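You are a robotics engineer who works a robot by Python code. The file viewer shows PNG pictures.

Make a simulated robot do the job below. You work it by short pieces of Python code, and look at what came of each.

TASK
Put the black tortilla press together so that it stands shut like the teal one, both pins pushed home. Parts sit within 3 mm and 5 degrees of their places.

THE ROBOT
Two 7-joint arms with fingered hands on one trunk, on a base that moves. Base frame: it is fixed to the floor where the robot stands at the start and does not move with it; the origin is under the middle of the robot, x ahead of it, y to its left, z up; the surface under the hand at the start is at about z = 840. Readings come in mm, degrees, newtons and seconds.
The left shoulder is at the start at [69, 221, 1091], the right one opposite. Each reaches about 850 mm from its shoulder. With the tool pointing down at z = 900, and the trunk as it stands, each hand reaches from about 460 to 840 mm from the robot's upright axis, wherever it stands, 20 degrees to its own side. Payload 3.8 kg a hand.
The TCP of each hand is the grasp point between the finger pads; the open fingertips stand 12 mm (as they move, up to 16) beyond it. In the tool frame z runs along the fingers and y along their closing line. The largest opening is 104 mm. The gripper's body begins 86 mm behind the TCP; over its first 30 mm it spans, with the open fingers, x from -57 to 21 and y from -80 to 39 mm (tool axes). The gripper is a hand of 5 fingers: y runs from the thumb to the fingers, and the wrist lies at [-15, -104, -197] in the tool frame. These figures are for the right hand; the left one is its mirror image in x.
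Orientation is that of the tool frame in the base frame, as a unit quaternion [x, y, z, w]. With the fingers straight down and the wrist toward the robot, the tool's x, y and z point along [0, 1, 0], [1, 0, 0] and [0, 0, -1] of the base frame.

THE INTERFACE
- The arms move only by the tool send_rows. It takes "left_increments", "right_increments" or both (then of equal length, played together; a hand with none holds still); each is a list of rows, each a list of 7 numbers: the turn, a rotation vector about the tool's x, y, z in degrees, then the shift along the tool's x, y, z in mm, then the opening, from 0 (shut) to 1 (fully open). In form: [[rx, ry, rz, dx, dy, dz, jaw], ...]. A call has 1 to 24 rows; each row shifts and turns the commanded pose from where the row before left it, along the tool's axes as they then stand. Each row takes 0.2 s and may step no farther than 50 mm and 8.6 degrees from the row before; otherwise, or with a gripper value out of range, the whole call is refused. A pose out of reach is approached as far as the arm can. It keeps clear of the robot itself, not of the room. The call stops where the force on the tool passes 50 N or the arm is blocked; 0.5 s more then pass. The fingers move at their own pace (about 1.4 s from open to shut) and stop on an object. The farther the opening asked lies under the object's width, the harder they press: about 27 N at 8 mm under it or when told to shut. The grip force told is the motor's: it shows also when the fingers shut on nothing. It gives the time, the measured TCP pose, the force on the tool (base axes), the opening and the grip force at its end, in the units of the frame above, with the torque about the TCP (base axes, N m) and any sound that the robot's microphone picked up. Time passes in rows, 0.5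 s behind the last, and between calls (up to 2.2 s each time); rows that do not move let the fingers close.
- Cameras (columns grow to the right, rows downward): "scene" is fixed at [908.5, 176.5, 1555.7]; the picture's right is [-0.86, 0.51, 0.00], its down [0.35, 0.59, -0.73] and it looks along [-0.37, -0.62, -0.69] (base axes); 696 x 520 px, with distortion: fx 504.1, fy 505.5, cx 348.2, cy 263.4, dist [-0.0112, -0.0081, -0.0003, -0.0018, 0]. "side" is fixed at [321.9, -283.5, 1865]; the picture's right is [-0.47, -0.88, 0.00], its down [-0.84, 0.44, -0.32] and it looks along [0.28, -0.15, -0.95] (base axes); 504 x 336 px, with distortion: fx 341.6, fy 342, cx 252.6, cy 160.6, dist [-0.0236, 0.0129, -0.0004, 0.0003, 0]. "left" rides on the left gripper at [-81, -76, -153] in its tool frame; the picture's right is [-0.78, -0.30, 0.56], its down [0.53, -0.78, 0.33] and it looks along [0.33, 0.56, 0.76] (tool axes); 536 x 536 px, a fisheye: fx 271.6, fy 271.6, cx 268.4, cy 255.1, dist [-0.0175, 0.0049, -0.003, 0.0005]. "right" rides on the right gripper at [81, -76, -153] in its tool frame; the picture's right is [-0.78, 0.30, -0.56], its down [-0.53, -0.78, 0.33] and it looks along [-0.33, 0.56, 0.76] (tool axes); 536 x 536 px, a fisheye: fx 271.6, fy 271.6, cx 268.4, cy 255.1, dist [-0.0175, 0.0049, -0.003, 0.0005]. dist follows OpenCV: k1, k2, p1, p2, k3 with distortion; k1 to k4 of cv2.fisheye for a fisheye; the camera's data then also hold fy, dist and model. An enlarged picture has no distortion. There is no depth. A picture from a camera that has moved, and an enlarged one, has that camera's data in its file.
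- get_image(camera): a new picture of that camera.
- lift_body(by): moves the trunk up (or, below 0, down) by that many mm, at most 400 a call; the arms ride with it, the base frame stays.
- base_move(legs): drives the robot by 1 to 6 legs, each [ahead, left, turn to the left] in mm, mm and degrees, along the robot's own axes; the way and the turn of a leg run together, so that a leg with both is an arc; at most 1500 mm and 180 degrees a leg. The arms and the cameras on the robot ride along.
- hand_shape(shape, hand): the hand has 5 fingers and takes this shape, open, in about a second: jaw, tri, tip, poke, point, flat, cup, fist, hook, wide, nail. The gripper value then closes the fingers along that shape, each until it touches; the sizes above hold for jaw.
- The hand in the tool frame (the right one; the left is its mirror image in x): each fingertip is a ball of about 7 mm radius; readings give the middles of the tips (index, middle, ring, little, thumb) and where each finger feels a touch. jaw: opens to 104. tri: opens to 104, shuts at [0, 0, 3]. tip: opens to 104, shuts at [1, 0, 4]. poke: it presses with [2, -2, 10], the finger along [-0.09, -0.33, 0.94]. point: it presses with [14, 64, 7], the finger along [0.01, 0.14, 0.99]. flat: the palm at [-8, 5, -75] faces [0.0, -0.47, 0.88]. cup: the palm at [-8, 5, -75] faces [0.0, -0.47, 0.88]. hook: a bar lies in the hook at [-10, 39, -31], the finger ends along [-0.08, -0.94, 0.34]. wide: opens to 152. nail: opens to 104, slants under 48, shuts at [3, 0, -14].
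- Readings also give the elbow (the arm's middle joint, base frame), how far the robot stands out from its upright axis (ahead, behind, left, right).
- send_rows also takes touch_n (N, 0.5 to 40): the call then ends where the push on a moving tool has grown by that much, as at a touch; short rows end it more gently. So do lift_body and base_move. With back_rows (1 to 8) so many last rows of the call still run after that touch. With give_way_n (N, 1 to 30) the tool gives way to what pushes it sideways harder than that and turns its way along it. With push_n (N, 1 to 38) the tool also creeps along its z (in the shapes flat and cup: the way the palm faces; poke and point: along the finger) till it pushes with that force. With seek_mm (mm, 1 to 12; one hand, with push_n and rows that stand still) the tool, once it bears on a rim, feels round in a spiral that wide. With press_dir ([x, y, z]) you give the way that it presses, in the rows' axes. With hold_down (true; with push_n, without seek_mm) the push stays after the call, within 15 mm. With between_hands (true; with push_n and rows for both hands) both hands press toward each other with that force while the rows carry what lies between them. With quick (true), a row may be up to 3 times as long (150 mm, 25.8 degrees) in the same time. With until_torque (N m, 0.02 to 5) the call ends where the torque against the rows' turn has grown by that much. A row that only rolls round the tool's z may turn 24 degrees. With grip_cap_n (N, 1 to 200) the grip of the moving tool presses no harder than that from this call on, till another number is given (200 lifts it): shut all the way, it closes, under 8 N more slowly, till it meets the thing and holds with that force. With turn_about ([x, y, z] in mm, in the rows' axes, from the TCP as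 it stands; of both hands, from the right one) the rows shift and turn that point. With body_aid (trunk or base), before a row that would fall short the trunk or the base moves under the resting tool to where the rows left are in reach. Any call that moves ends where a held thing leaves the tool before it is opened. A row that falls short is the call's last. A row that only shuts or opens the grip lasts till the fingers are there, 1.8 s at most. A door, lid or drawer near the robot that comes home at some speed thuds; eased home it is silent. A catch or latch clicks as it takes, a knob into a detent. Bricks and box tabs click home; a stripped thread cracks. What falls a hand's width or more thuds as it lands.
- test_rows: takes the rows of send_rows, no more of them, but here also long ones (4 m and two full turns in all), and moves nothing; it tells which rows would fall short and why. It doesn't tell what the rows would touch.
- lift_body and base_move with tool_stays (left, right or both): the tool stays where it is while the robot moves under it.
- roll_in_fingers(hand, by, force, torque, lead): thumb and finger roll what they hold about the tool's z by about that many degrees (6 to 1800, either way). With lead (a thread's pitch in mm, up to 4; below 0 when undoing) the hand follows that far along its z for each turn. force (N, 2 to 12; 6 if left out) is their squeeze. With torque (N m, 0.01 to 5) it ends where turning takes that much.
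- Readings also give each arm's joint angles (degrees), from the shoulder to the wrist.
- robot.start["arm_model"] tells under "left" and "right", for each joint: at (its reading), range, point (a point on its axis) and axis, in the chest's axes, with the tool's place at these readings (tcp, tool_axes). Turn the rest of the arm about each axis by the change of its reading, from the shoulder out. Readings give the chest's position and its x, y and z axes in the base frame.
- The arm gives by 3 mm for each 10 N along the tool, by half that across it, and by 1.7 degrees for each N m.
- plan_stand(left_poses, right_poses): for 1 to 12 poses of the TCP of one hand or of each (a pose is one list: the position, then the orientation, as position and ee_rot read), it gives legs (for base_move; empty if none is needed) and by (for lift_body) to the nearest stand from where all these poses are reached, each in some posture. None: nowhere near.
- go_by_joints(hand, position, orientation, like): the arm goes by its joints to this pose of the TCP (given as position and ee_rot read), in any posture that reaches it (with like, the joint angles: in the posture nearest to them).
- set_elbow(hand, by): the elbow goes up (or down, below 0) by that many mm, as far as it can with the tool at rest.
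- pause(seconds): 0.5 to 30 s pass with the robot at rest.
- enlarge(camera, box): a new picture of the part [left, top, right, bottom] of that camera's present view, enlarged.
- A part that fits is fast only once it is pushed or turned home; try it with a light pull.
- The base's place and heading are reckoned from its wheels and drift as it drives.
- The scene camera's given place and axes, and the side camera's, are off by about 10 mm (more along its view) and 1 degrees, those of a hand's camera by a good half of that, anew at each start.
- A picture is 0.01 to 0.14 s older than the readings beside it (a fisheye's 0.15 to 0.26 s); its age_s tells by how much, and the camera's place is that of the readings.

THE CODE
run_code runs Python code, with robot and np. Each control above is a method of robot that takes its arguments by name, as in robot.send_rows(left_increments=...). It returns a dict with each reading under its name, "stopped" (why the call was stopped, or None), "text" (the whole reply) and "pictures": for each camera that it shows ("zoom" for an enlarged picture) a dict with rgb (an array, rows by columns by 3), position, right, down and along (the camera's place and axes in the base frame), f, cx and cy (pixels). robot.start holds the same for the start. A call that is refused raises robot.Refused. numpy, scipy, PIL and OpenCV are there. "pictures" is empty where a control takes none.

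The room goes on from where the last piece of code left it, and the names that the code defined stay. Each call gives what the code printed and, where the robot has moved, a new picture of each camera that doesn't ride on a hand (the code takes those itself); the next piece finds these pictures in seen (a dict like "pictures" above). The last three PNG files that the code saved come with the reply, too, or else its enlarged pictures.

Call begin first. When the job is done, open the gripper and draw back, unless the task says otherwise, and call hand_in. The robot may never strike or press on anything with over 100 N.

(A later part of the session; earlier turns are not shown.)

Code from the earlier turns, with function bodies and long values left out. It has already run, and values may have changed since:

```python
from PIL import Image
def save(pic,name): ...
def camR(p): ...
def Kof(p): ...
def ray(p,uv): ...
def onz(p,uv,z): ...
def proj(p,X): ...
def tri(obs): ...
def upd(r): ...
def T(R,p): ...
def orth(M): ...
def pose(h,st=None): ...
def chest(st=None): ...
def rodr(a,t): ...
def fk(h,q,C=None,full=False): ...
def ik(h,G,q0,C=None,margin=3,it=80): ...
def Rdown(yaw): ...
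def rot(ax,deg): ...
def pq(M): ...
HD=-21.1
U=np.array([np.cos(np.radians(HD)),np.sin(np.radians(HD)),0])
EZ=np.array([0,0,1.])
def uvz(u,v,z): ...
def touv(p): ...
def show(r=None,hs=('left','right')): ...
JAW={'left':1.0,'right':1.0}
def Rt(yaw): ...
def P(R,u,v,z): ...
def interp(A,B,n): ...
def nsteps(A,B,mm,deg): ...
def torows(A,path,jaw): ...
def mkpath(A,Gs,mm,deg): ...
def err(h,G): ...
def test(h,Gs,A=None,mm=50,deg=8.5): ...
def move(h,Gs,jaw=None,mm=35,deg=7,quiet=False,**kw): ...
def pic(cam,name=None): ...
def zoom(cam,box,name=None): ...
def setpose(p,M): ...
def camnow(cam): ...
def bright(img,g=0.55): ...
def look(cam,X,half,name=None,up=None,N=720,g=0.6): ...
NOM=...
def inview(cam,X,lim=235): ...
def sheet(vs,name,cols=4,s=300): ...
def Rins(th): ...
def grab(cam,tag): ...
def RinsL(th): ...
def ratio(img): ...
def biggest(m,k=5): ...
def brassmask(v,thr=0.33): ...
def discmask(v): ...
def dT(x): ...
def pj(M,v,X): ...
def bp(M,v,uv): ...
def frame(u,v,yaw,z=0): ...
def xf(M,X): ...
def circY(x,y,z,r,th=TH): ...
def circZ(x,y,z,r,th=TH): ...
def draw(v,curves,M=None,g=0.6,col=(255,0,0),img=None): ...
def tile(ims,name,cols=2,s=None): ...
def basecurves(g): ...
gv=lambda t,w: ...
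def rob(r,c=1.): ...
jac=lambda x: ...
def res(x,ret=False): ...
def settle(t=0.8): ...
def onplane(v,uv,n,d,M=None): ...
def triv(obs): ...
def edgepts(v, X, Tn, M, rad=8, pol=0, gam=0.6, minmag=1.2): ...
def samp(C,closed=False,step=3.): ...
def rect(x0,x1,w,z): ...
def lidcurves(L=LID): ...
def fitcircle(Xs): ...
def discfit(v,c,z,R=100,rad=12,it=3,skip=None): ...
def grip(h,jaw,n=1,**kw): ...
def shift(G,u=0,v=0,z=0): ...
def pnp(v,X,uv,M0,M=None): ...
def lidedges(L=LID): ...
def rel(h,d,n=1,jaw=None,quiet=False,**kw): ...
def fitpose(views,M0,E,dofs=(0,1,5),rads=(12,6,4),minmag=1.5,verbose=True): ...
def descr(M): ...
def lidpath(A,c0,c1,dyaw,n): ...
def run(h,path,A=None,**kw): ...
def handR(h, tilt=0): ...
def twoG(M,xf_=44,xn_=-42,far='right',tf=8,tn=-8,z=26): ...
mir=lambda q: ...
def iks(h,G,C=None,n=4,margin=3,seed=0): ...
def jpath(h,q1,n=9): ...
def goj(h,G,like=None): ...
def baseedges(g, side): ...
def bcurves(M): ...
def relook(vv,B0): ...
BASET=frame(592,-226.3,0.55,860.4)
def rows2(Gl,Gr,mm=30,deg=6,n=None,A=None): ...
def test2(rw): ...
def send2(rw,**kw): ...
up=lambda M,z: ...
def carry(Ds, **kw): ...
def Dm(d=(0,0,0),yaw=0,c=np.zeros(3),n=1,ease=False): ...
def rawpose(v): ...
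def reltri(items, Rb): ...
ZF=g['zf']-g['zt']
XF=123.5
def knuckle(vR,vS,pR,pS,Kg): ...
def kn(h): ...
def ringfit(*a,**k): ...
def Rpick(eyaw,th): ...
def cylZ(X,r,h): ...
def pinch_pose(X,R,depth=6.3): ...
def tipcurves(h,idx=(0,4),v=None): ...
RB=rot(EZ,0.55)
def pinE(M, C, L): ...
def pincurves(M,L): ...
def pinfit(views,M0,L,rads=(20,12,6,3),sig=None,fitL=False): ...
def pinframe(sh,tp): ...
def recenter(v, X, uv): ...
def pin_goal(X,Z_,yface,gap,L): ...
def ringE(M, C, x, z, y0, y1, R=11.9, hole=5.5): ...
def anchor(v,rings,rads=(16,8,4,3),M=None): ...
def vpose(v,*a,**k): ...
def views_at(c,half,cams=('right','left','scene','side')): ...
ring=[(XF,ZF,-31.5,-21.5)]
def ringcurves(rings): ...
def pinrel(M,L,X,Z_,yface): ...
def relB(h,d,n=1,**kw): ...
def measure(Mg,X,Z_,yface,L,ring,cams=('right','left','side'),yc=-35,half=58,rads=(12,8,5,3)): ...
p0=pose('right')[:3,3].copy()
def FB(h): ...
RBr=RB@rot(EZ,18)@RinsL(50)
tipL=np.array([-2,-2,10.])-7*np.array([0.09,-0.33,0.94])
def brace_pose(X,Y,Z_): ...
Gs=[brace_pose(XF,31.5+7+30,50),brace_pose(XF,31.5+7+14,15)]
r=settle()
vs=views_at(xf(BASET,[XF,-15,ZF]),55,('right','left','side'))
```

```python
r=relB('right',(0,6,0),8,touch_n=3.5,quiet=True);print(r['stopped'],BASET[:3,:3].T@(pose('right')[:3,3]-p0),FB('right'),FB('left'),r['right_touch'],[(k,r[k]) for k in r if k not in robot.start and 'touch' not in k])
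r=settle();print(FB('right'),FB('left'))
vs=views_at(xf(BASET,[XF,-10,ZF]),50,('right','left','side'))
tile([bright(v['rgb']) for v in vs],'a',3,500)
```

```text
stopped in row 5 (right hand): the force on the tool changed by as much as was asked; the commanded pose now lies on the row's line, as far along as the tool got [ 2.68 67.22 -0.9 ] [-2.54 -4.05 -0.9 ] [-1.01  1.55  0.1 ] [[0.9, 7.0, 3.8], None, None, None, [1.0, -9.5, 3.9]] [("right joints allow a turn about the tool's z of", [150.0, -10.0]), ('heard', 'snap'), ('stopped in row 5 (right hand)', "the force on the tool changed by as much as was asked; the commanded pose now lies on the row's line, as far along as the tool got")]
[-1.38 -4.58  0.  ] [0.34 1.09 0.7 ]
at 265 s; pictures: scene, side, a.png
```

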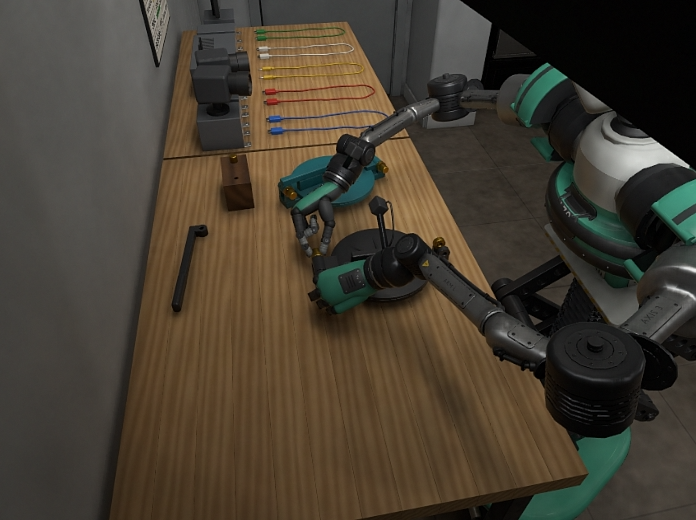

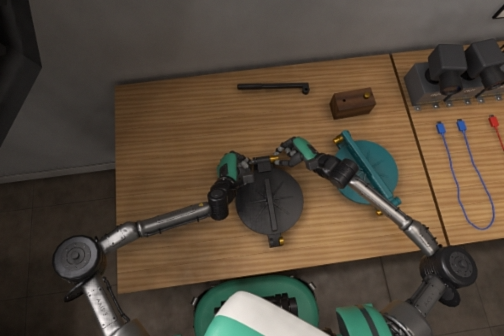

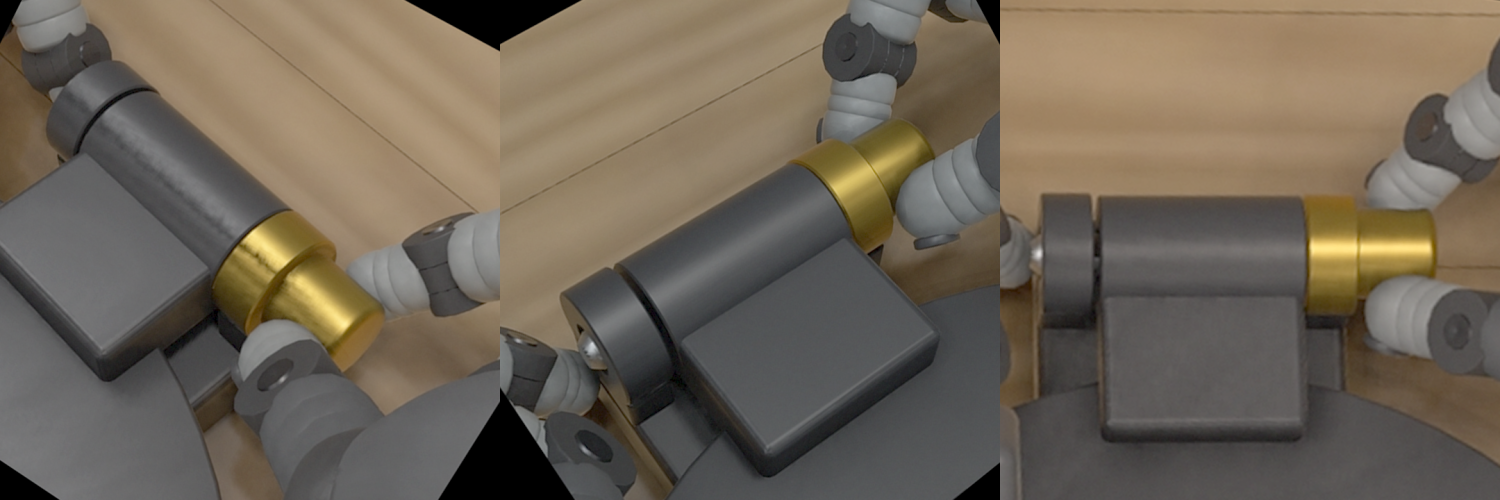

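```python
relB('right',(0.2,-1,0),1,quiet=True)
grip('right',0.33,3)
relB('left',(0,15,0),3,quiet=True)
relB('right',(0,-12,12),3,quiet=True);relB('right',(0,0,70),4)
relB('left',(0,40,90),5)
move('left',P(Rt(-45),600,80,1000))
r=upd(robot.hand_shape(shape='jaw',hand='left'));grip('left',0.42,3)
Gs=[P(Rt(0),760,-340,1000),P(Rt(0),880,-400,980)]
if test('right',Gs): move('right',Gs)
r=upd(robot.hand_shape(shape='jaw',hand='right'));grip('right',0.42,3);settle()
vl1=look('right',uvz(965,-280,850),140,'a',up=U,N=900)
test('right',P(Rt(0),972,-290,855))
```

```text
right uvz [ 716.5  -266.85  874.1 ] F [-0.2, 0.8, 0.0] Tq [-0.01, 0.02, 0.03] w 35.0 g 0.1 q [ 63  61 -60 108  73 -36  58]
left_touch [[-6.1, 1.1, 8.4], None, None, None, None]
   tips [[0.4, 25.3, 4.2], [-9.1, -3.9, -47.1], [-25.1, -6.5, -56.1], [-35.6, -7.9, -61.9], [-0.2, -25.9, 2.5]]
right uvz [ 716.44 -279.74  957.2 ] F [-0.3, 0.7, 0.5] Tq [0.03, -0.01, 0.02] w 35.0 g 0.1 q [ 70  63 -54 110  80 -45  58]
left uvz [ 712.93 -128.14  950.1 ] F [0.0, 0.2, 0.2] Tq [0.0, 0.01, -0.03] w 0.2 g 0.0 q [ 112   47 -102  118   48  -53  121]
left uvz [ 600.49   78.54 1000.1 ] F [0.2, -0.6, -0.2] Tq [0.03, 0.0, 0.01] w 0.2 g 0.0 q [127  81 -98 122 104 -66  -3]
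   err [-0.49  1.46 -0.1 ] 0.16
left uvz [600.39  78.5  999.9 ] F [-0.8, 0.7, 0.1] Tq [0.01, 0.0, -0.03] w 42.3 g 0.1 q [127  81 -98 122 104 -66  -3]
   tips [[-6.2, 29.0, 3.7], [10.9, 29.2, 4.3], [26.7, 30.7, -0.1], [42.1, 30.7, -12.4], [-0.3, -30.1, 2.9]]
right 9 rows: every row is in reach
right uvz [ 881.7  -399.69  980.1 ] F [0.5, -0.3, -0.3] Tq [0.02, 0.0, 0.0] w 34.8 g 0.1 q [ 99  32 -67  56  62 -72  21]
   err [-1.7  -0.31 -0.1 ] 0.3
right uvz [ 881.44 -399.57  980.  ] F [-0.2, 1.0, 0.0] Tq [0.0, -0.01, -0.03] w 43.1 g 0.2 q [ 99  32 -67  56  62 -72  22]
   tips [[5.4, 27.9, 4.0], [-9.4, 28.7, 3.1], [-26.9, 30.3, -0.2], [-43.3, 32.3, -11.9], [-0.2, -29.7, 3.0]]
right 4 rows: right hand would fall short: row 3, 4 (row 3: the arm is stretched; short by 24.0 mm and 0.0 degrees; the last pose is in reach with the trunk moved by -100.0 mm; with body_aid the robot looks for a place from which the rows are in reach)
at 285 s; pictures: scene, side, a.png
```

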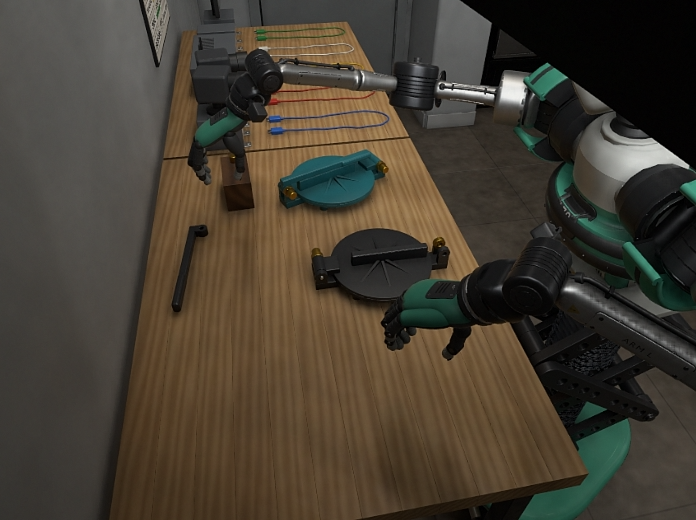

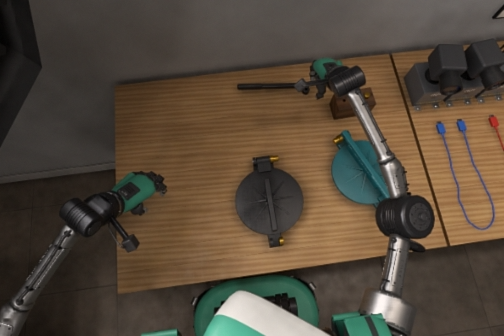

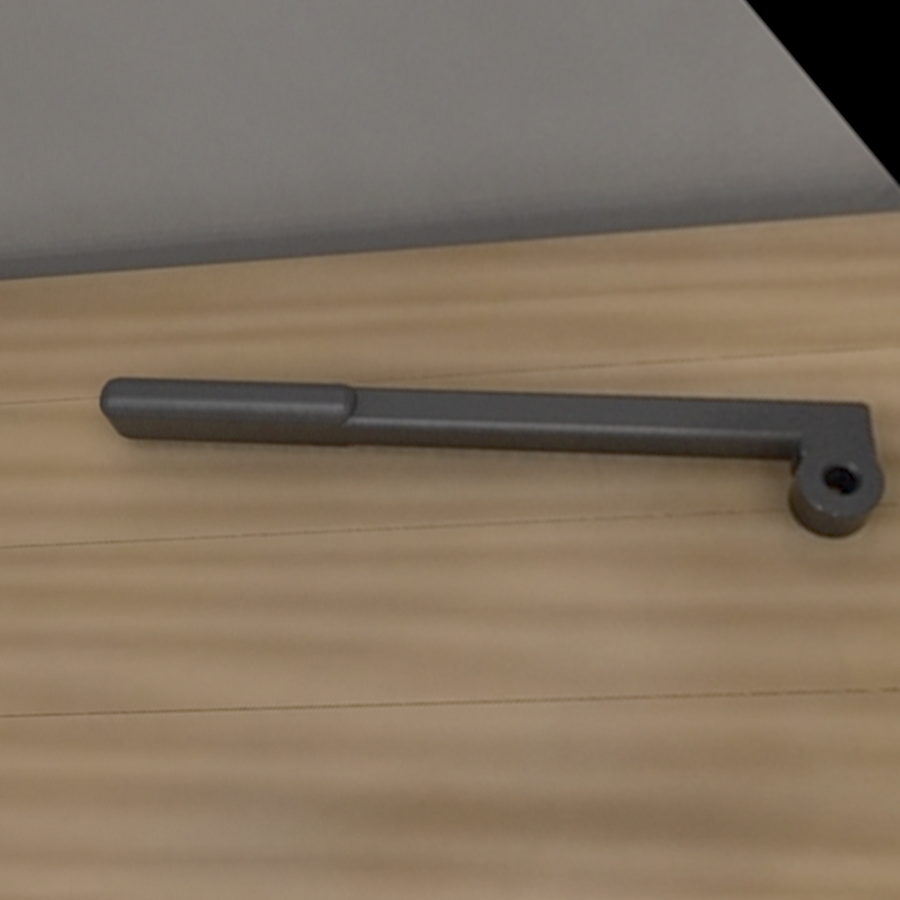

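```python
print('far edge',touv(onplane(vl1,[(0,281),(899,211)],EZ,840)))
print('hole',touv(onplane(vl1,(840,479),EZ,856)),'corner',touv(onplane(vl1,(868,404),EZ,856)),'back edge',touv(onplane(vl1,(362,389),EZ,857)),'front edge',touv(onplane(vl1,[(362,423),(790,436)],EZ,857)),'handle end',touv(onplane(vl1,(103,396),EZ,859)))
G=P(Rt(-115),400,200,980)
if test('left',G): move('left',G);settle(); v=look('left',uvz(350,-150,800),230,'a')
```

```text
far edge [[1052.02 -113.94  840.  ]
 [1054.65 -441.06  840.  ]]
hole [ 944.79 -400.71  856.  ] corner [ 969.03 -412.58  856.  ] back edge [ 983.54 -260.45  857.  ] front edge [[ 971.02 -261.13  857.  ]
 [ 959.   -388.73  857.  ]] handle end [ 985.18 -175.04  859.  ]
left 9 rows: every row is in reach
left uvz [399.91 201.69 979.7 ] F [0.6, 0.6, 0.1] Tq [-0.03, 0.0, 0.01] w 42.7 g 0.0 q [ 130  108  -97  125  134 -110  -82]
   err [ 0.09 -1.69  0.3 ] 0.17
at 288 s; pictures: scene, side, a.png
```

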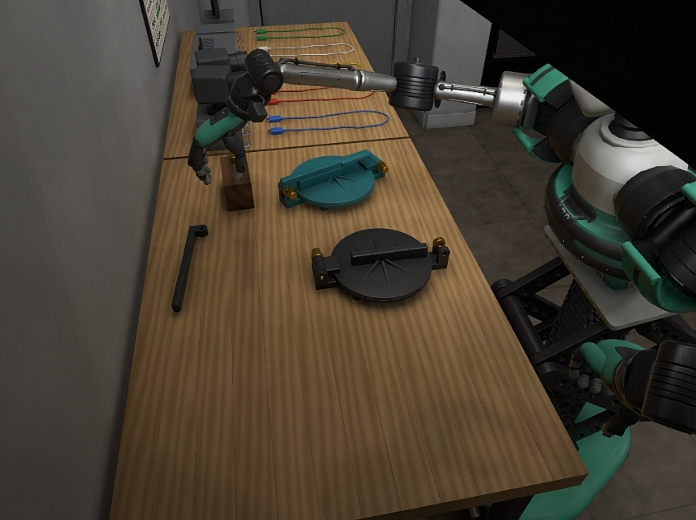

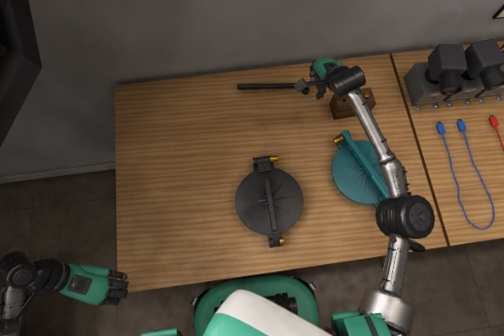

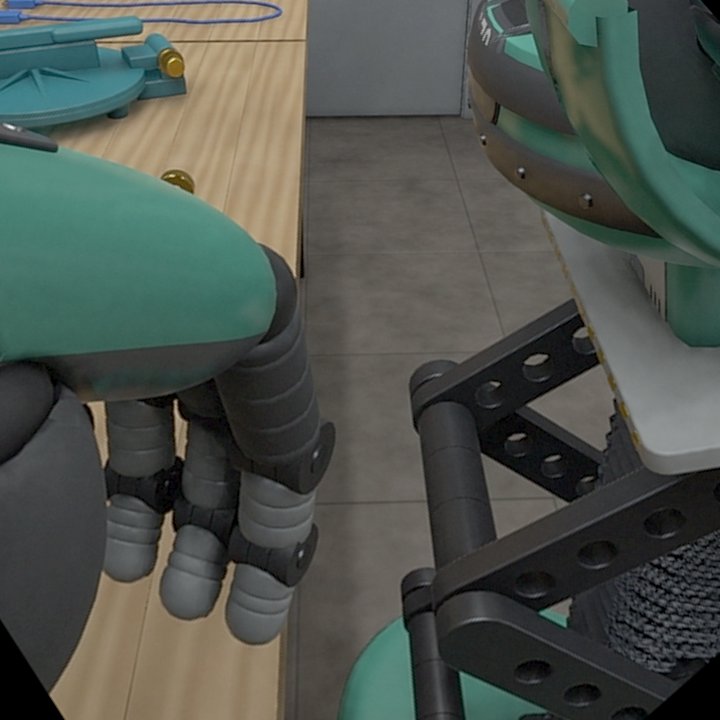

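```python
move('left',P(Rt(-45),560,160,1000))
r=upd(robot.base_move(legs=[[45,0,0]]));show(r);print(r['robot x, y, heading'])
LEV=dict(z0=12.,z1=26.,x0=-10.,xh=143.,x1=229.,w=8.,wh=11.)
def levcurves(L=LEV):
    cs=[]
    for y in(-1,1):
        cs+=[np.array([[L['x0'],y*L['w'],L['z0']],[L['x0'],y*L['w'],L['z1']],[L['xh'],y*L['w'],L['z1']],[L['xh'],y*L['w'],L['z0']]]),
             np.array([[L['xh'],y*L['wh'],L['z0']],[L['xh'],y*L['wh'],L['z1']],[L['x1'],y*L['wh'],L['z1']],[L['x1'],y*L['wh'],L['z0']]]),circY(0,y*L['w'],0,11.9),circY(0,y*L['w'],0,5.5)]
    return cs
def lying(u,v,yaw):
    X=rot(EZ,yaw)@U;R=np.array([X,EZ,np.cross(X,EZ)]).T;return T(R@rot([0,0,1],0.8),uvz(u,v,848))
LEVT=lying(944.8,-400.7,84.6)
def levgrasp1(M,X=110,z=853.5):
    a=M[:3,0].copy();a[2]=0;a/=np.linalg.norm(a);p=xf(M,[X,0,19]);p[2]=z;return T(np.array([a,np.cross(-EZ,a),-EZ]).T,p)
GLv=levgrasp1(LEVT);print(descr(GLv))
if test('right',[up(GLv,70),GLv]):
    move('right',up(GLv,70),jaw=0.36);settle()
    vl2=look('right',xf(LEVT,[110,0,12]),135,up=U,N=900)
    tile([draw(vl2,[xf(LEVT,c) for c in levcurves()])[250:650],draw(vl1,[xf(LEVT,c) for c in levcurves()])[300:600]],'a',1) if False else Image.fromarray(np.vstack([draw(vl2,[xf(LEVT,c) for c in levcurves()])[200:700],draw(vl1,[xf(LEVT,c) for c in levcurves()])[300:600]])).save('a.png')
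```

```text
left uvz [ 560.87  159.83 1000.6 ] F [-0.9, 0.3, 0.5] Tq [0.0, 0.06, -0.02] w 42.7 g 0.1 q [122  97 -89 123 110 -73 -17]
   err [-0.87  0.17 -0.6 ] 0.48
left uvz [ 603.71  160.17 1000.3 ] F [-0.4, -0.2, 1.3] Tq [0.01, -0.01, 0.04] w 42.7 g 0.0 q [122  97 -89 123 110 -73 -17]
right uvz [ 926.42 -399.47  980.7 ] F [0.5, 0.4, 0.2] Tq [-0.02, 0.02, 0.02] w 43.1 g 0.0 q [100  32 -67  57  63 -72  22]
[123.4, -205.5, -21.1]
uvz [ 974.07 -292.99  853.5 ] yaw 84.60 pitch 0.00 roll 180.00
right 5 rows: every row is in reach
right uvz [ 972.18 -293.6   922.  ] F [0.0, 0.0, 0.8] Tq [0.03, 0.02, -0.05] w 38.2 g 0.1 q [100   7 -70  28  55 -64  27]
   err [1.89 0.62 1.5 ] 0.28
at 295 s; pictures: scene, side, a.png
```

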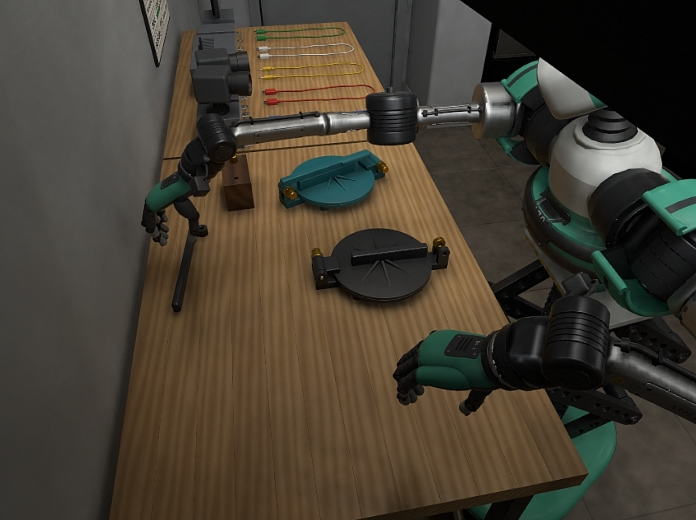

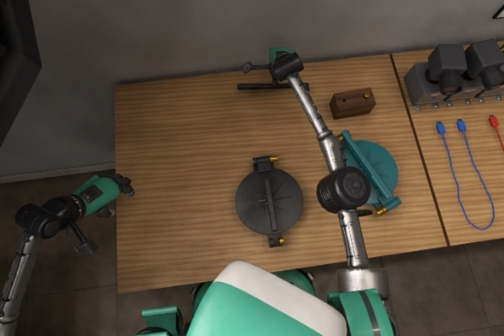

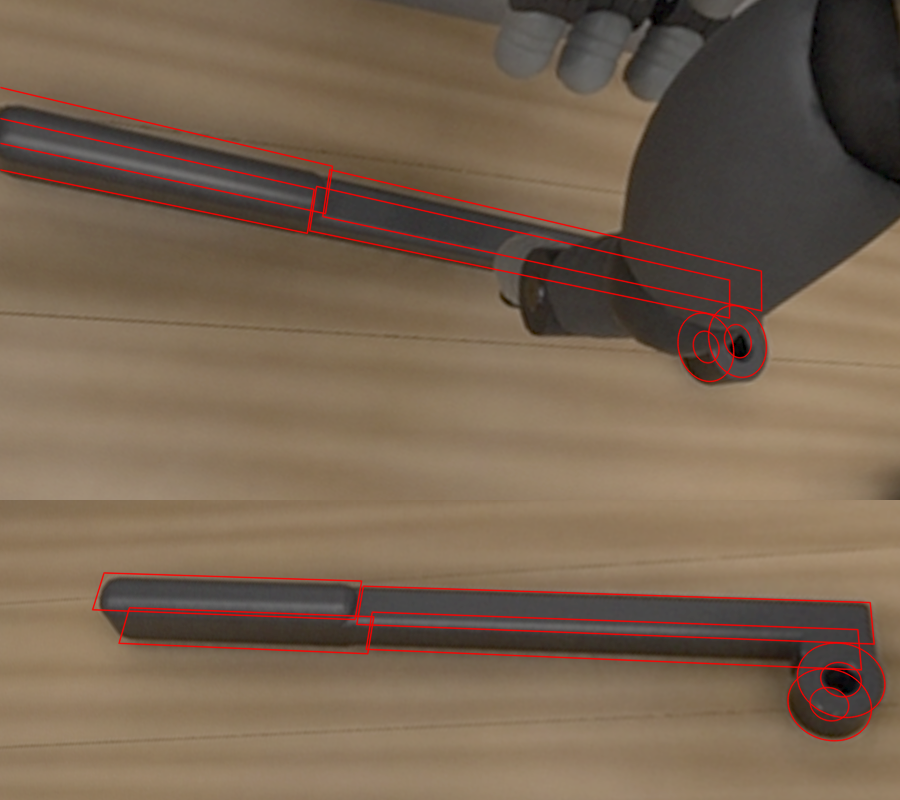

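```python
GLv=shift(GLv,u=-1)
move('right',up(GLv,15),mm=12)
r=rel('right',(0,0,-19),10,touch_n=2.5)
if r['stopped']: rel('right',(0,0,1.5),1)
grip('right',0.0,3)
va=look('right',xf(LEVT,[125,0,19]),120,up=U)
r=rel('right',(0,0,15),8);r=settle(0.8);show(r,('right',))
vb=look('right',xf(LEVT,[125,0,19])+EZ*14,120,up=U);vc=look('scene',xf(LEVT,[110,0,19]),130)
tile([bright(v['rgb']) for v in(va,vb,vc)],'a',3,500)
```

```text
right uvz [ 973.95 -291.53  868.6 ] F [0.0, -0.3, 0.6] Tq [0.01, -0.02, 0.02] w 38.2 g 0.0 q [ 95   6 -70  27  52 -59  29]
   err [-0.88 -1.46 -0.1 ] 0.28
STOPPED: stopped in row 10 (right hand): the force on the tool changed by as much as was asked; the commanded pose now lies on the row's line, as far along as the tool got
right uvz [ 973.63 -292.08  850.9 ] F [-0.3, -1.2, 0.8] Tq [0.0, -0.02, 0.02] w 38.6 g 0.1 q [ 94   6 -70  26  52 -57  29]
right_touch [[10.2, 26.7, 13.0], [-7.1, 23.7, 12.2], None, None, None]
right uvz [ 975.61 -291.1   853.8 ] F [0.2, 0.1, -0.5] Tq [0.0, 0.01, 0.03] w 38.8 g 0.0 q [ 94   6 -70  25  52 -57  29]
right uvz [ 974.42 -293.59  854.  ] F [-1.7, -0.6, 0.7] Tq [-0.02, 0.01, 0.0] w 7.4 g 26.9 q [ 94   6 -70  26  52 -57  29]
right_touch [[5.6, 6.2, 3.8], [-10.4, 3.6, 3.6], [-25.8, 2.2, 0.6], None, [2.7, -8.8, 1.7]]
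   tips [[4.6, 9.7, 4.1], [-10.2, 8.5, 4.7], [-27.2, 6.9, 0.2], [-43.3, 5.4, -12.3], [2.4, -14.0, 2.5]]
right uvz [ 974.41 -293.28  869.5 ] F [-0.9, 0.5, -4.8] Tq [0.0, 0.01, 0.02] w 5.3 g 27.4 q [ 95   6 -69  27  52 -59  29]
right_touch [[7.5, 5.9, 4.3], [-10.5, 3.7, 4.4], [-26.6, 1.9, 0.5], None, [-0.1, -9.9, 3.0]]
right uvz [ 974.41 -293.28  869.2 ] F [-0.2, 0.2, -4.6] Tq [0.01, -0.05, 0.0] w 6.2 g 26.5 q [ 95   6 -69  27  52 -59  29]
right_touch [[3.3, 6.2, 3.4], [-10.5, 3.6, 3.4], [-27.8, 2.1, 0.6], None, [-1.6, -10.1, 3.4]]
at 304 s; pictures: scene, side, a.png
```

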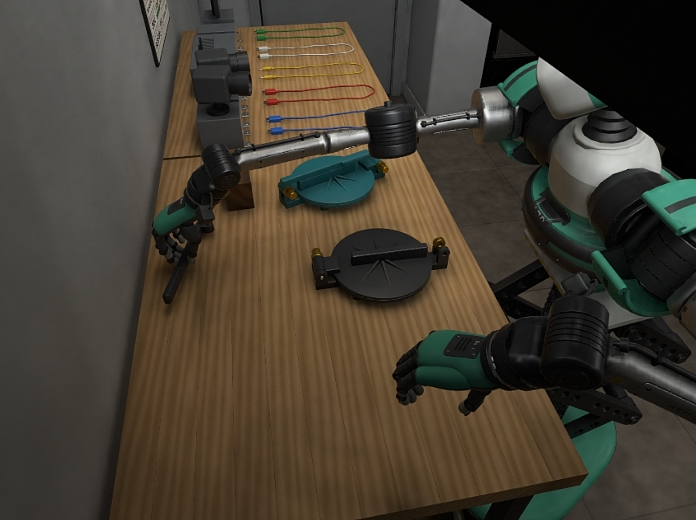

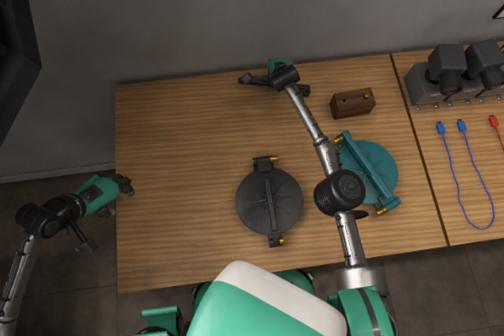

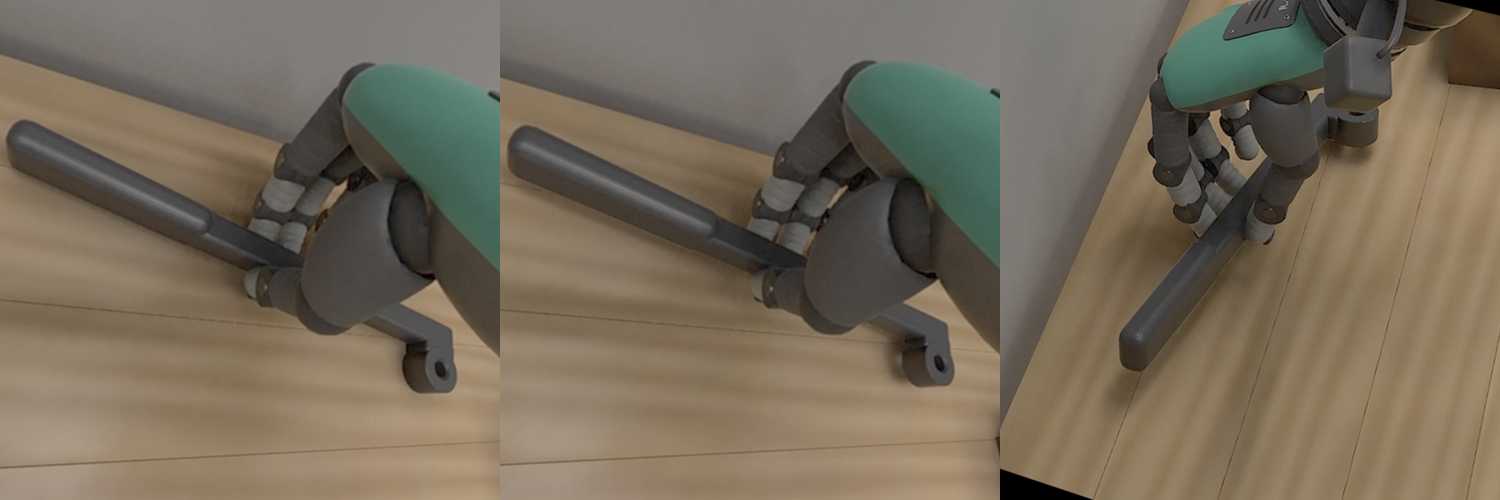

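```python
move('left',P(Rt(-60),520,280,1010))
R0_=pose('right')[:3,:3];zc=pose('right')[2,3]
Gs=[P(R0_,940,-280,935),P(R0_,830,-100,935),P(Rt(0),740,20,935),P(Rt(0),740,20,870)]
if test('right',Gs):
    move('right',Gs,mm=20,deg=4)
    r=rel('right',(0,0,-22),14,touch_n=3.5)
    r=settle(0.5);show(r,('right',))
    vb=look('right',xf(pose('right'),[10,0,3]),125,'a',up=U)
```

```text
left uvz [ 519.72  280.08 1011.5 ] F [-0.6, -0.6, 1.1] Tq [-0.03, 0.0, -0.01] w 42.7 g 0.0 q [124 112 -86 112 123 -94 -50]
right_touch [[7.8, 5.1, 3.8], [-11.3, 3.9, 3.3], [-26.4, 3.5, 0.9], None, [-0.2, -10.6, 3.0]]
   err [ 0.28 -0.08 -1.5 ] 0.28
right 12 rows: every row is in reach
right uvz [739.9  21.4 872. ] F [0.6, 0.4, -4.7] Tq [0.02, 0.01, 0.0] w 4.7 g 27.3 q [101  -6 -92  73  53 -82  83]
right_touch [[6.2, 5.9, 4.4], [-9.8, 3.2, 2.7], [-27.1, 1.1, 0.3], None, [-0.3, -10.2, 2.8]]
   err [ 0.1 -1.4 -2. ] 0.25
STOPPED: stopped in row 13 (right hand): the force on the tool changed by as much as was asked; the commanded pose now lies on the row's line, as far along as the tool got
right uvz [739.65  21.51 855.8 ] F [0.1, -0.2, -4.3] Tq [-0.02, -0.02, 0.02] w 5.0 g 26.7 q [100  -7 -94  72  52 -80  84]
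right_touch [[8.0, 5.3, 4.1], [-10.1, 2.9, 3.4], [-27.2, 1.2, -0.4], None, [-0.3, -10.5, 3.1]]
right uvz [738.63  21.66 855.8 ] F [0.0, -1.2, -4.6] Tq [-0.03, -0.03, 0.01] w 5.0 g 27.1 q [100  -6 -94  73  52 -80  84]
right_touch [[7.1, 6.3, 4.5], [-10.5, 3.2, 3.2], [-26.8, 0.6, 0.7], None, [-0.1, -9.9, 2.8]]
at 316 s; pictures: scene, side, a.png
```

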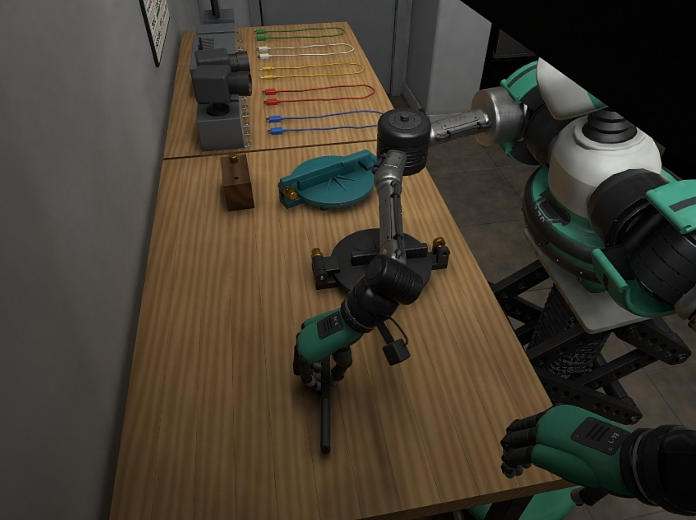

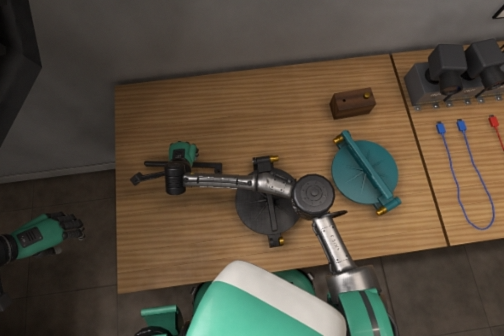

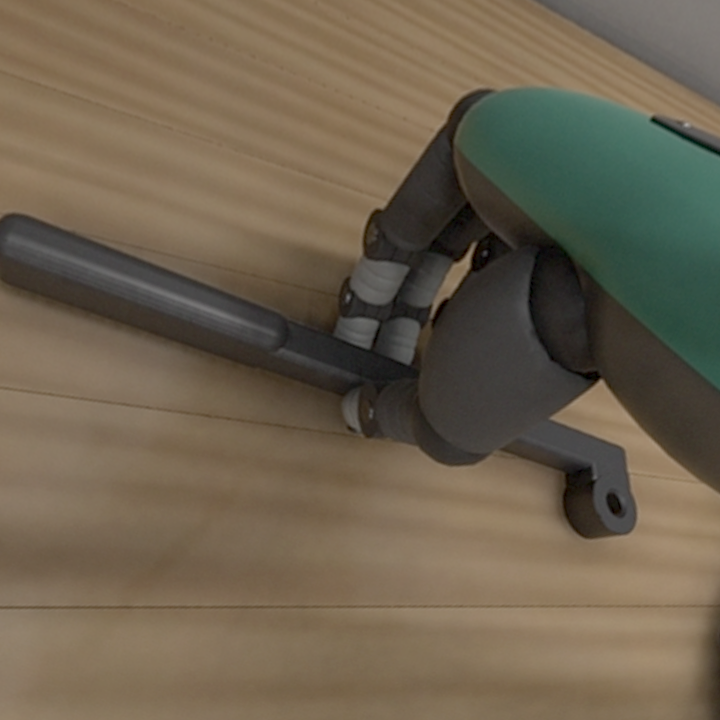

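```python
r=rel('right',(0,0,-2.2),3)
grip('right',0.36,3)
move('right',up(pose('right'),80),mm=15)
move('right',P(Rt(60),700,-300,1010))
Gs=[P(Rt(-10),720,60,960)]
if test('left',Gs): move('left',Gs,jaw=0.36)
settle()
vl3=look('left',uvz(738,25,850),135,up=U,N=900)
LEVT=lying(738-14.5-18.5,20-108,82.5)
Image.fromarray(draw(vl3,[xf(LEVT,c) for c in levcurves()])).save('a.png')
```

```text
right uvz [739.   21.8 855.6] F [-0.3, -1.2, -0.1] Tq [-0.06, 0.0, 0.02] w 4.9 g 26.7 q [100  -6 -94  72  52 -80  84]
right_touch [[7.2, 5.6, 4.0], [-11.0, 2.0, 2.6], [-27.2, 0.6, -0.3], None, [-1.1, -9.9, 3.0]]
right uvz [738.57  21.53 855.7 ] F [0.2, -0.7, -0.1] Tq [-0.03, 0.0, -0.01] w 38.0 g 0.1 q [100  -6 -94  73  52 -80  84]
   tips [[6.3, 25.0, 3.6], [-9.9, 25.3, 5.2], [-27.1, 25.8, -0.7], [-42.4, 28.9, -12.0], [-0.5, -26.9, 3.6]]
right uvz [738.4   21.14 932.6 ] F [-0.1, 0.5, 1.2] Tq [-0.01, -0.01, -0.06] w 38.0 g 0.1 q [106  -7 -88  72  57 -86  79]
   err [0.17 0.39 3.1 ] 0.11
right uvz [ 702.53 -299.79 1011.4 ] F [0.2, 0.1, 0.3] Tq [-0.04, 0.04, 0.01] w 38.1 g 0.1 q [ 99  58 -67 105 102 -74 -13]
   err [-2.53 -0.21 -1.4 ] 0.6
left 7 rows: every row is in reach
left uvz [719.9  60.2 959.2] F [-0.6, 0.1, 0.3] Tq [-0.04, -0.01, 0.01] w 38.4 g 0.1 q [115  68 -93 119  73 -68  46]
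   err [ 0.1 -0.2  0.8] 0.29
at 327 s; pictures: scene, side, a.png
```

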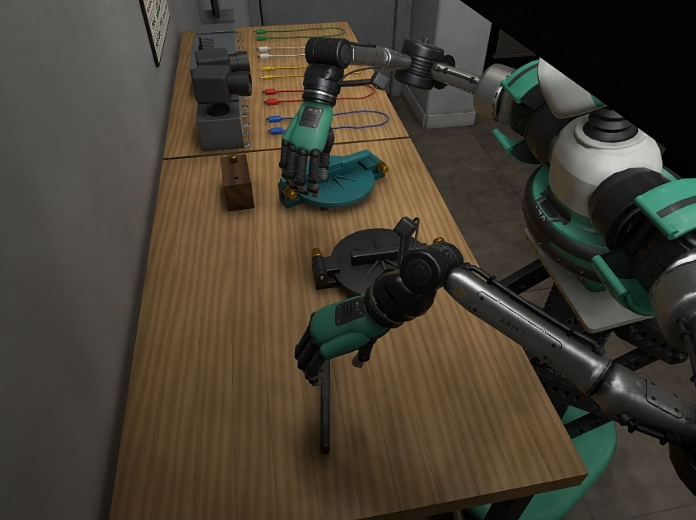

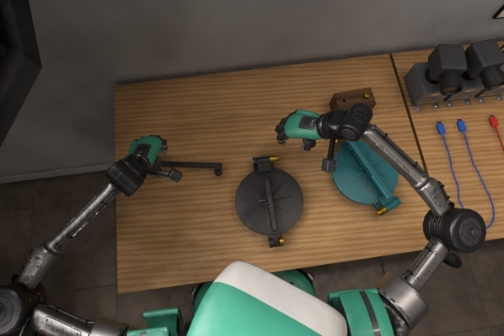

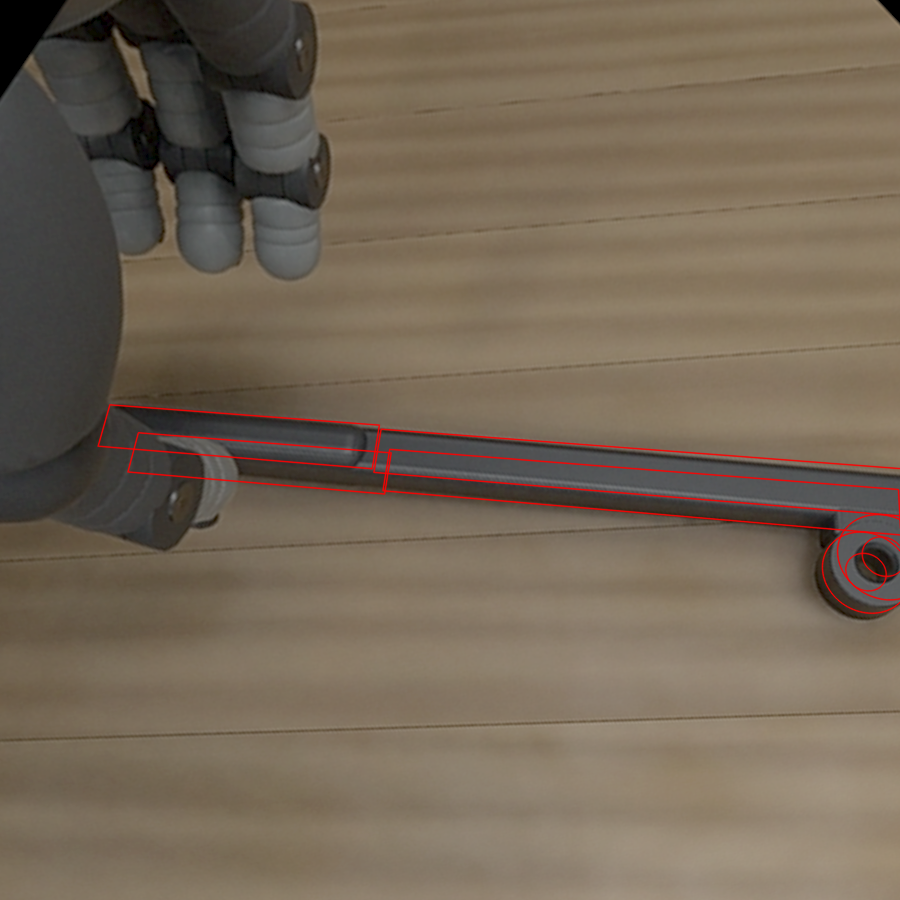

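```python
LEVT=shift(LEVT,u=-1.3,v=1.8)
def levpose(pitch,roll,X0,P0):
    # lever along +u, handle end down by pitch, rolled; lever point X0 at P0
    R=rot(EZ,HD)@rot([0,1,0],pitch)@rot([1,0,0],roll);return T(R,P0-R@np.array(X0,float))
HO=levpose(13,45,[226,0,19],uvz(865,50,853))
RG=lambda X,dz=3.5,tilt=0: T(rot([0,1,0],tilt)@Rdown(90),[X,0,19+dz])
LG=T(np.array([[1,0,0],[0,0,1],[0,-1,0]]).T,[98,3.5,19])
print(np.linalg.det(LG[:3,:3]),descr(HO))
for h,G in(('left',HO@LG),('right',HO@RG(22,tilt=-8)),('right',levpose(-6,0,[226,0,19],uvz(865,50,848))@RG(22,tilt=-8))):
    s=iks(h,G,n=0);print(h,touv(G[:3,3]),'wrist',touv(xf(G,[-15 if h=='right' else 15,-104,-197])),'cam',touv(xf(G,NOM[h][:3,3])),[(a,b.astype(int).tolist(),touv(c).round().tolist()) for a,b,c in s[:2]])
GL1=levgrasp1(LEVT,X=98,z=854)
move('left',up(GL1,40),mm=20);move('left',up(GL1,14),mm=8)
r=rel('left',(0,0,-19),10,touch_n=2.5)
if r['stopped']: rel('left',(0,0,1.5),1)
grip('left',0.0,3)
r=rel('left',(0,0,15),8);r=settle(0.8);show(r,('left',))
vb=look('left',xf(LEVT,[90,0,15])+EZ*14,120,up=U);vc=look('scene',xf(LEVT,[110,0,19]),130)
tile([bright(v['rgb']) for v in(vb,vc)],'a',2,560)
```

```text
1.0 uvz [641.77  63.44 890.75] yaw -0.00 pitch 13.00 roll 45.00
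left [740.84  52.47 884.21] wrist [770.25 265.31 944.91] cam [674.16 214.4  955.48] [(24.0, [57, 40, -31, 60, 132, -91, -74], [441.0, 251.0, 945.0]), (24.0, [57, 40, -31, 60, 132, -91, -74], [441.0, 251.0, 945.0])]
right [666.79  47.53 901.3 ] wrist [ 669.36 -165.43  968.32] cam [ 578.1  -105.38  968.39] [(43.0, [66, 20, -67, 91, 110, -29, -46], [493.0, -442.0, 934.0]), (39.0, [60, 16, -58, 91, 100, -36, -43], [478.0, -428.0, 908.0])]
right [661.75  50.   830.16] wrist [ 628.65  -54.   1024.93] cam [546.14 -26.   959.02] [(29.0, [90, 6, -88, 87, 72, -51, -12], [543.0, -372.0, 1032.0]), (28.0, [80, 5, -77, 87, 63, -60, -17], [531.0, -367.0, 986.0])]
left uvz [736.84  10.46 892.8 ] F [-0.5, 0.3, -0.1] Tq [0.0, 0.0, 0.03] w 38.4 g 0.0 q [110  58 -99 116  62 -65  60]
   err [-1.51 -1.99  1.2 ] 0.17
left uvz [733.8    8.32 868.1 ] F [0.1, -0.4, 0.4] Tq [0.01, 0.03, -0.05] w 38.4 g 0.1 q [ 107   57 -100  117   58  -63   61]
   err [ 1.53  0.15 -0.1 ] 0.12
left uvz [734.87   7.77 852.6 ] F [-0.3, -0.5, 1.4] Tq [-0.03, -0.06, 0.02] w 38.4 g 0.2 q [ 105   57 -100  116   56  -62   62]
left_touch [[-9.9, 27.4, 11.9], None, None, None, [-3.3, -29.6, 12.0]]
left uvz [736.16   8.05 851.2 ] F [2.7, -0.9, 3.8] Tq [-0.06, -0.06, -0.01] w 18.6 g 0.0 q [ 105   57 -100  116   55  -62   62]
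left_touch [[-10.0, 17.5, 12.3], [11.2, 7.3, 3.9], [26.9, 7.4, 0.1], None, None]
   tips [[-6.5, 17.6, 4.1], [11.3, 12.5, 4.4], [27.0, 12.4, 1.6], [42.9, 15.5, -11.9], [-0.8, -17.7, 2.6]]
left uvz [734.81   8.5  864.6 ] F [0.8, 0.4, -5.0] Tq [-0.07, 0.02, 0.0] w 5.2 g 27.5 q [106  57 -99 116  57 -63  61]
left_touch [[-6.0, 7.3, 4.8], [10.3, 4.7, 2.6], [27.2, 4.0, -0.2], None, [-1.3, -8.9, 3.4]]
left uvz [734.84   8.4  864.5 ] F [0.0, 0.0, -5.1] Tq [-0.04, 0.02, 0.01] w 4.9 g 26.8 q [106  57 -99 116  57 -63  61]
left_touch [[-5.7, 6.7, 5.3], [9.9, 5.1, 3.1], [27.0, 4.3, -1.7], None, [-0.1, -9.0, 2.5]]
at 336 s; pictures: scene, side, a.png
```

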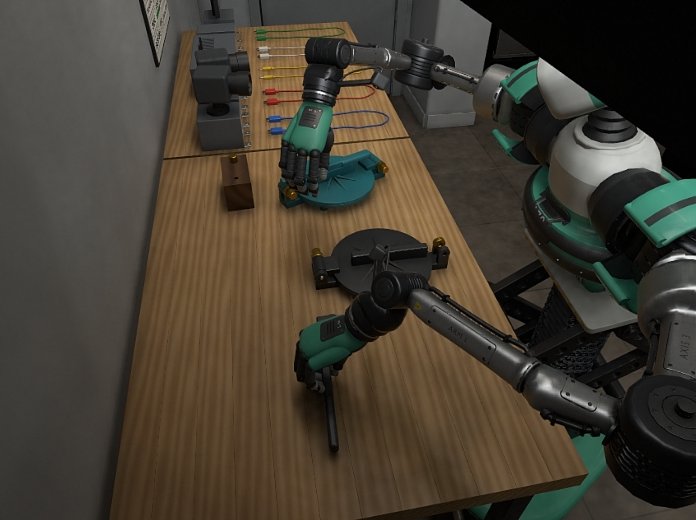

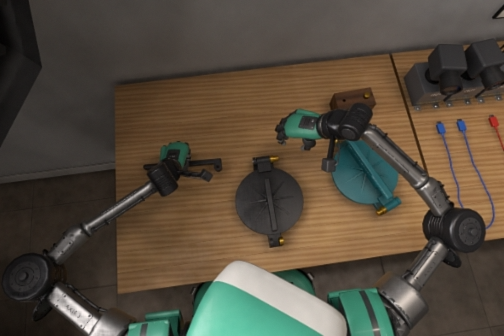

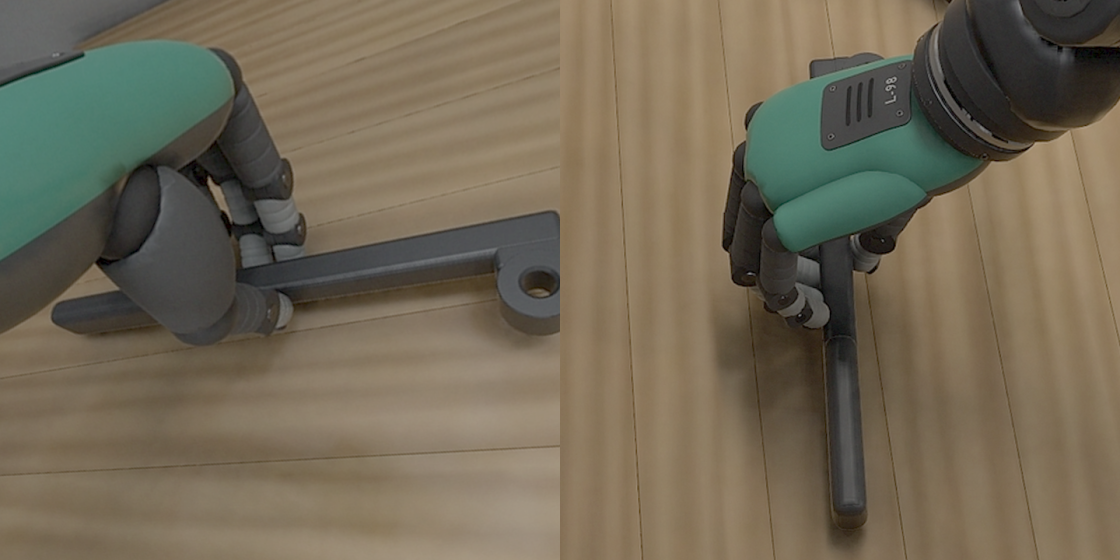

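```python
HO=levpose(13,45,[226,0,19],uvz(850,50,853))
LVT=dT([0,-1.5,0,0,0,-5])@np.linalg.inv(LG)   # lever in the left tool, first guess
GH=HO@np.linalg.inv(LVT)
A=pose('left')
Gs=[up(A,60),P(Rt(-85),725,50,930),up(GH,35)]
if test('left',Gs): move('left',Gs,mm=20,deg=4)
GRw=up(HO@RG(22,dz=3.5+70,tilt=-8),35)
if test('right',GRw): move('right',GRw)
settle();show()
M0=pose('left')@LVT
vs=[look('left',xf(M0,[80,0,12]),115),look('right',xf(M0,[70,0,12]),110)]+views_at(xf(M0,[110,0,12]),135,('scene','side'))
tile([draw(v,[xf(M0,c) for c in levcurves()]) for v in vs],'a',2,640)
```

```text
left 18 rows: every row is in reach
left uvz [726.43  49.1  920.9 ] F [-1.0, -0.1, -4.5] Tq [0.02, 0.08, -0.02] w 4.3 g 27.0 q [ 76  54 -67  67 159 -84 -84]
left_touch [[-6.1, 5.5, 5.0], [12.4, 4.2, 2.8], [26.4, 4.1, -0.9], None, [0.9, -8.6, 3.3]]
   err [-0.48  2.31 -0.64] 0.4
right 7 rows: every row is in reach
right uvz [664.07  -4.01 985.2 ] F [0.4, 0.9, -0.4] Tq [-0.01, 0.02, -0.01] w 38.1 g 0.1 q [ 74  29 -64 102 111 -32 -34]
left_touch [[-7.4, 4.1, 5.1], [11.9, 3.9, 3.0], [26.4, 3.8, -0.6], None, [0.7, -10.5, 3.5]]
   err [-1.15  2.03 -0.67] 0.27
left uvz [724.54  51.49 921.4 ] F [0.2, -0.1, -5.7] Tq [0.03, 0.04, 0.0] w 4.4 g 27.3 q [ 76  54 -67  67 159 -84 -84]
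right uvz [664.25  -3.94 984.8 ] F [0.3, -0.1, -0.3] Tq [-0.01, 0.02, 0.02] w 38.1 g 0.1 q [ 74  29 -64 102 111 -32 -34]
at 348 s; pictures: scene, side, a.png
```

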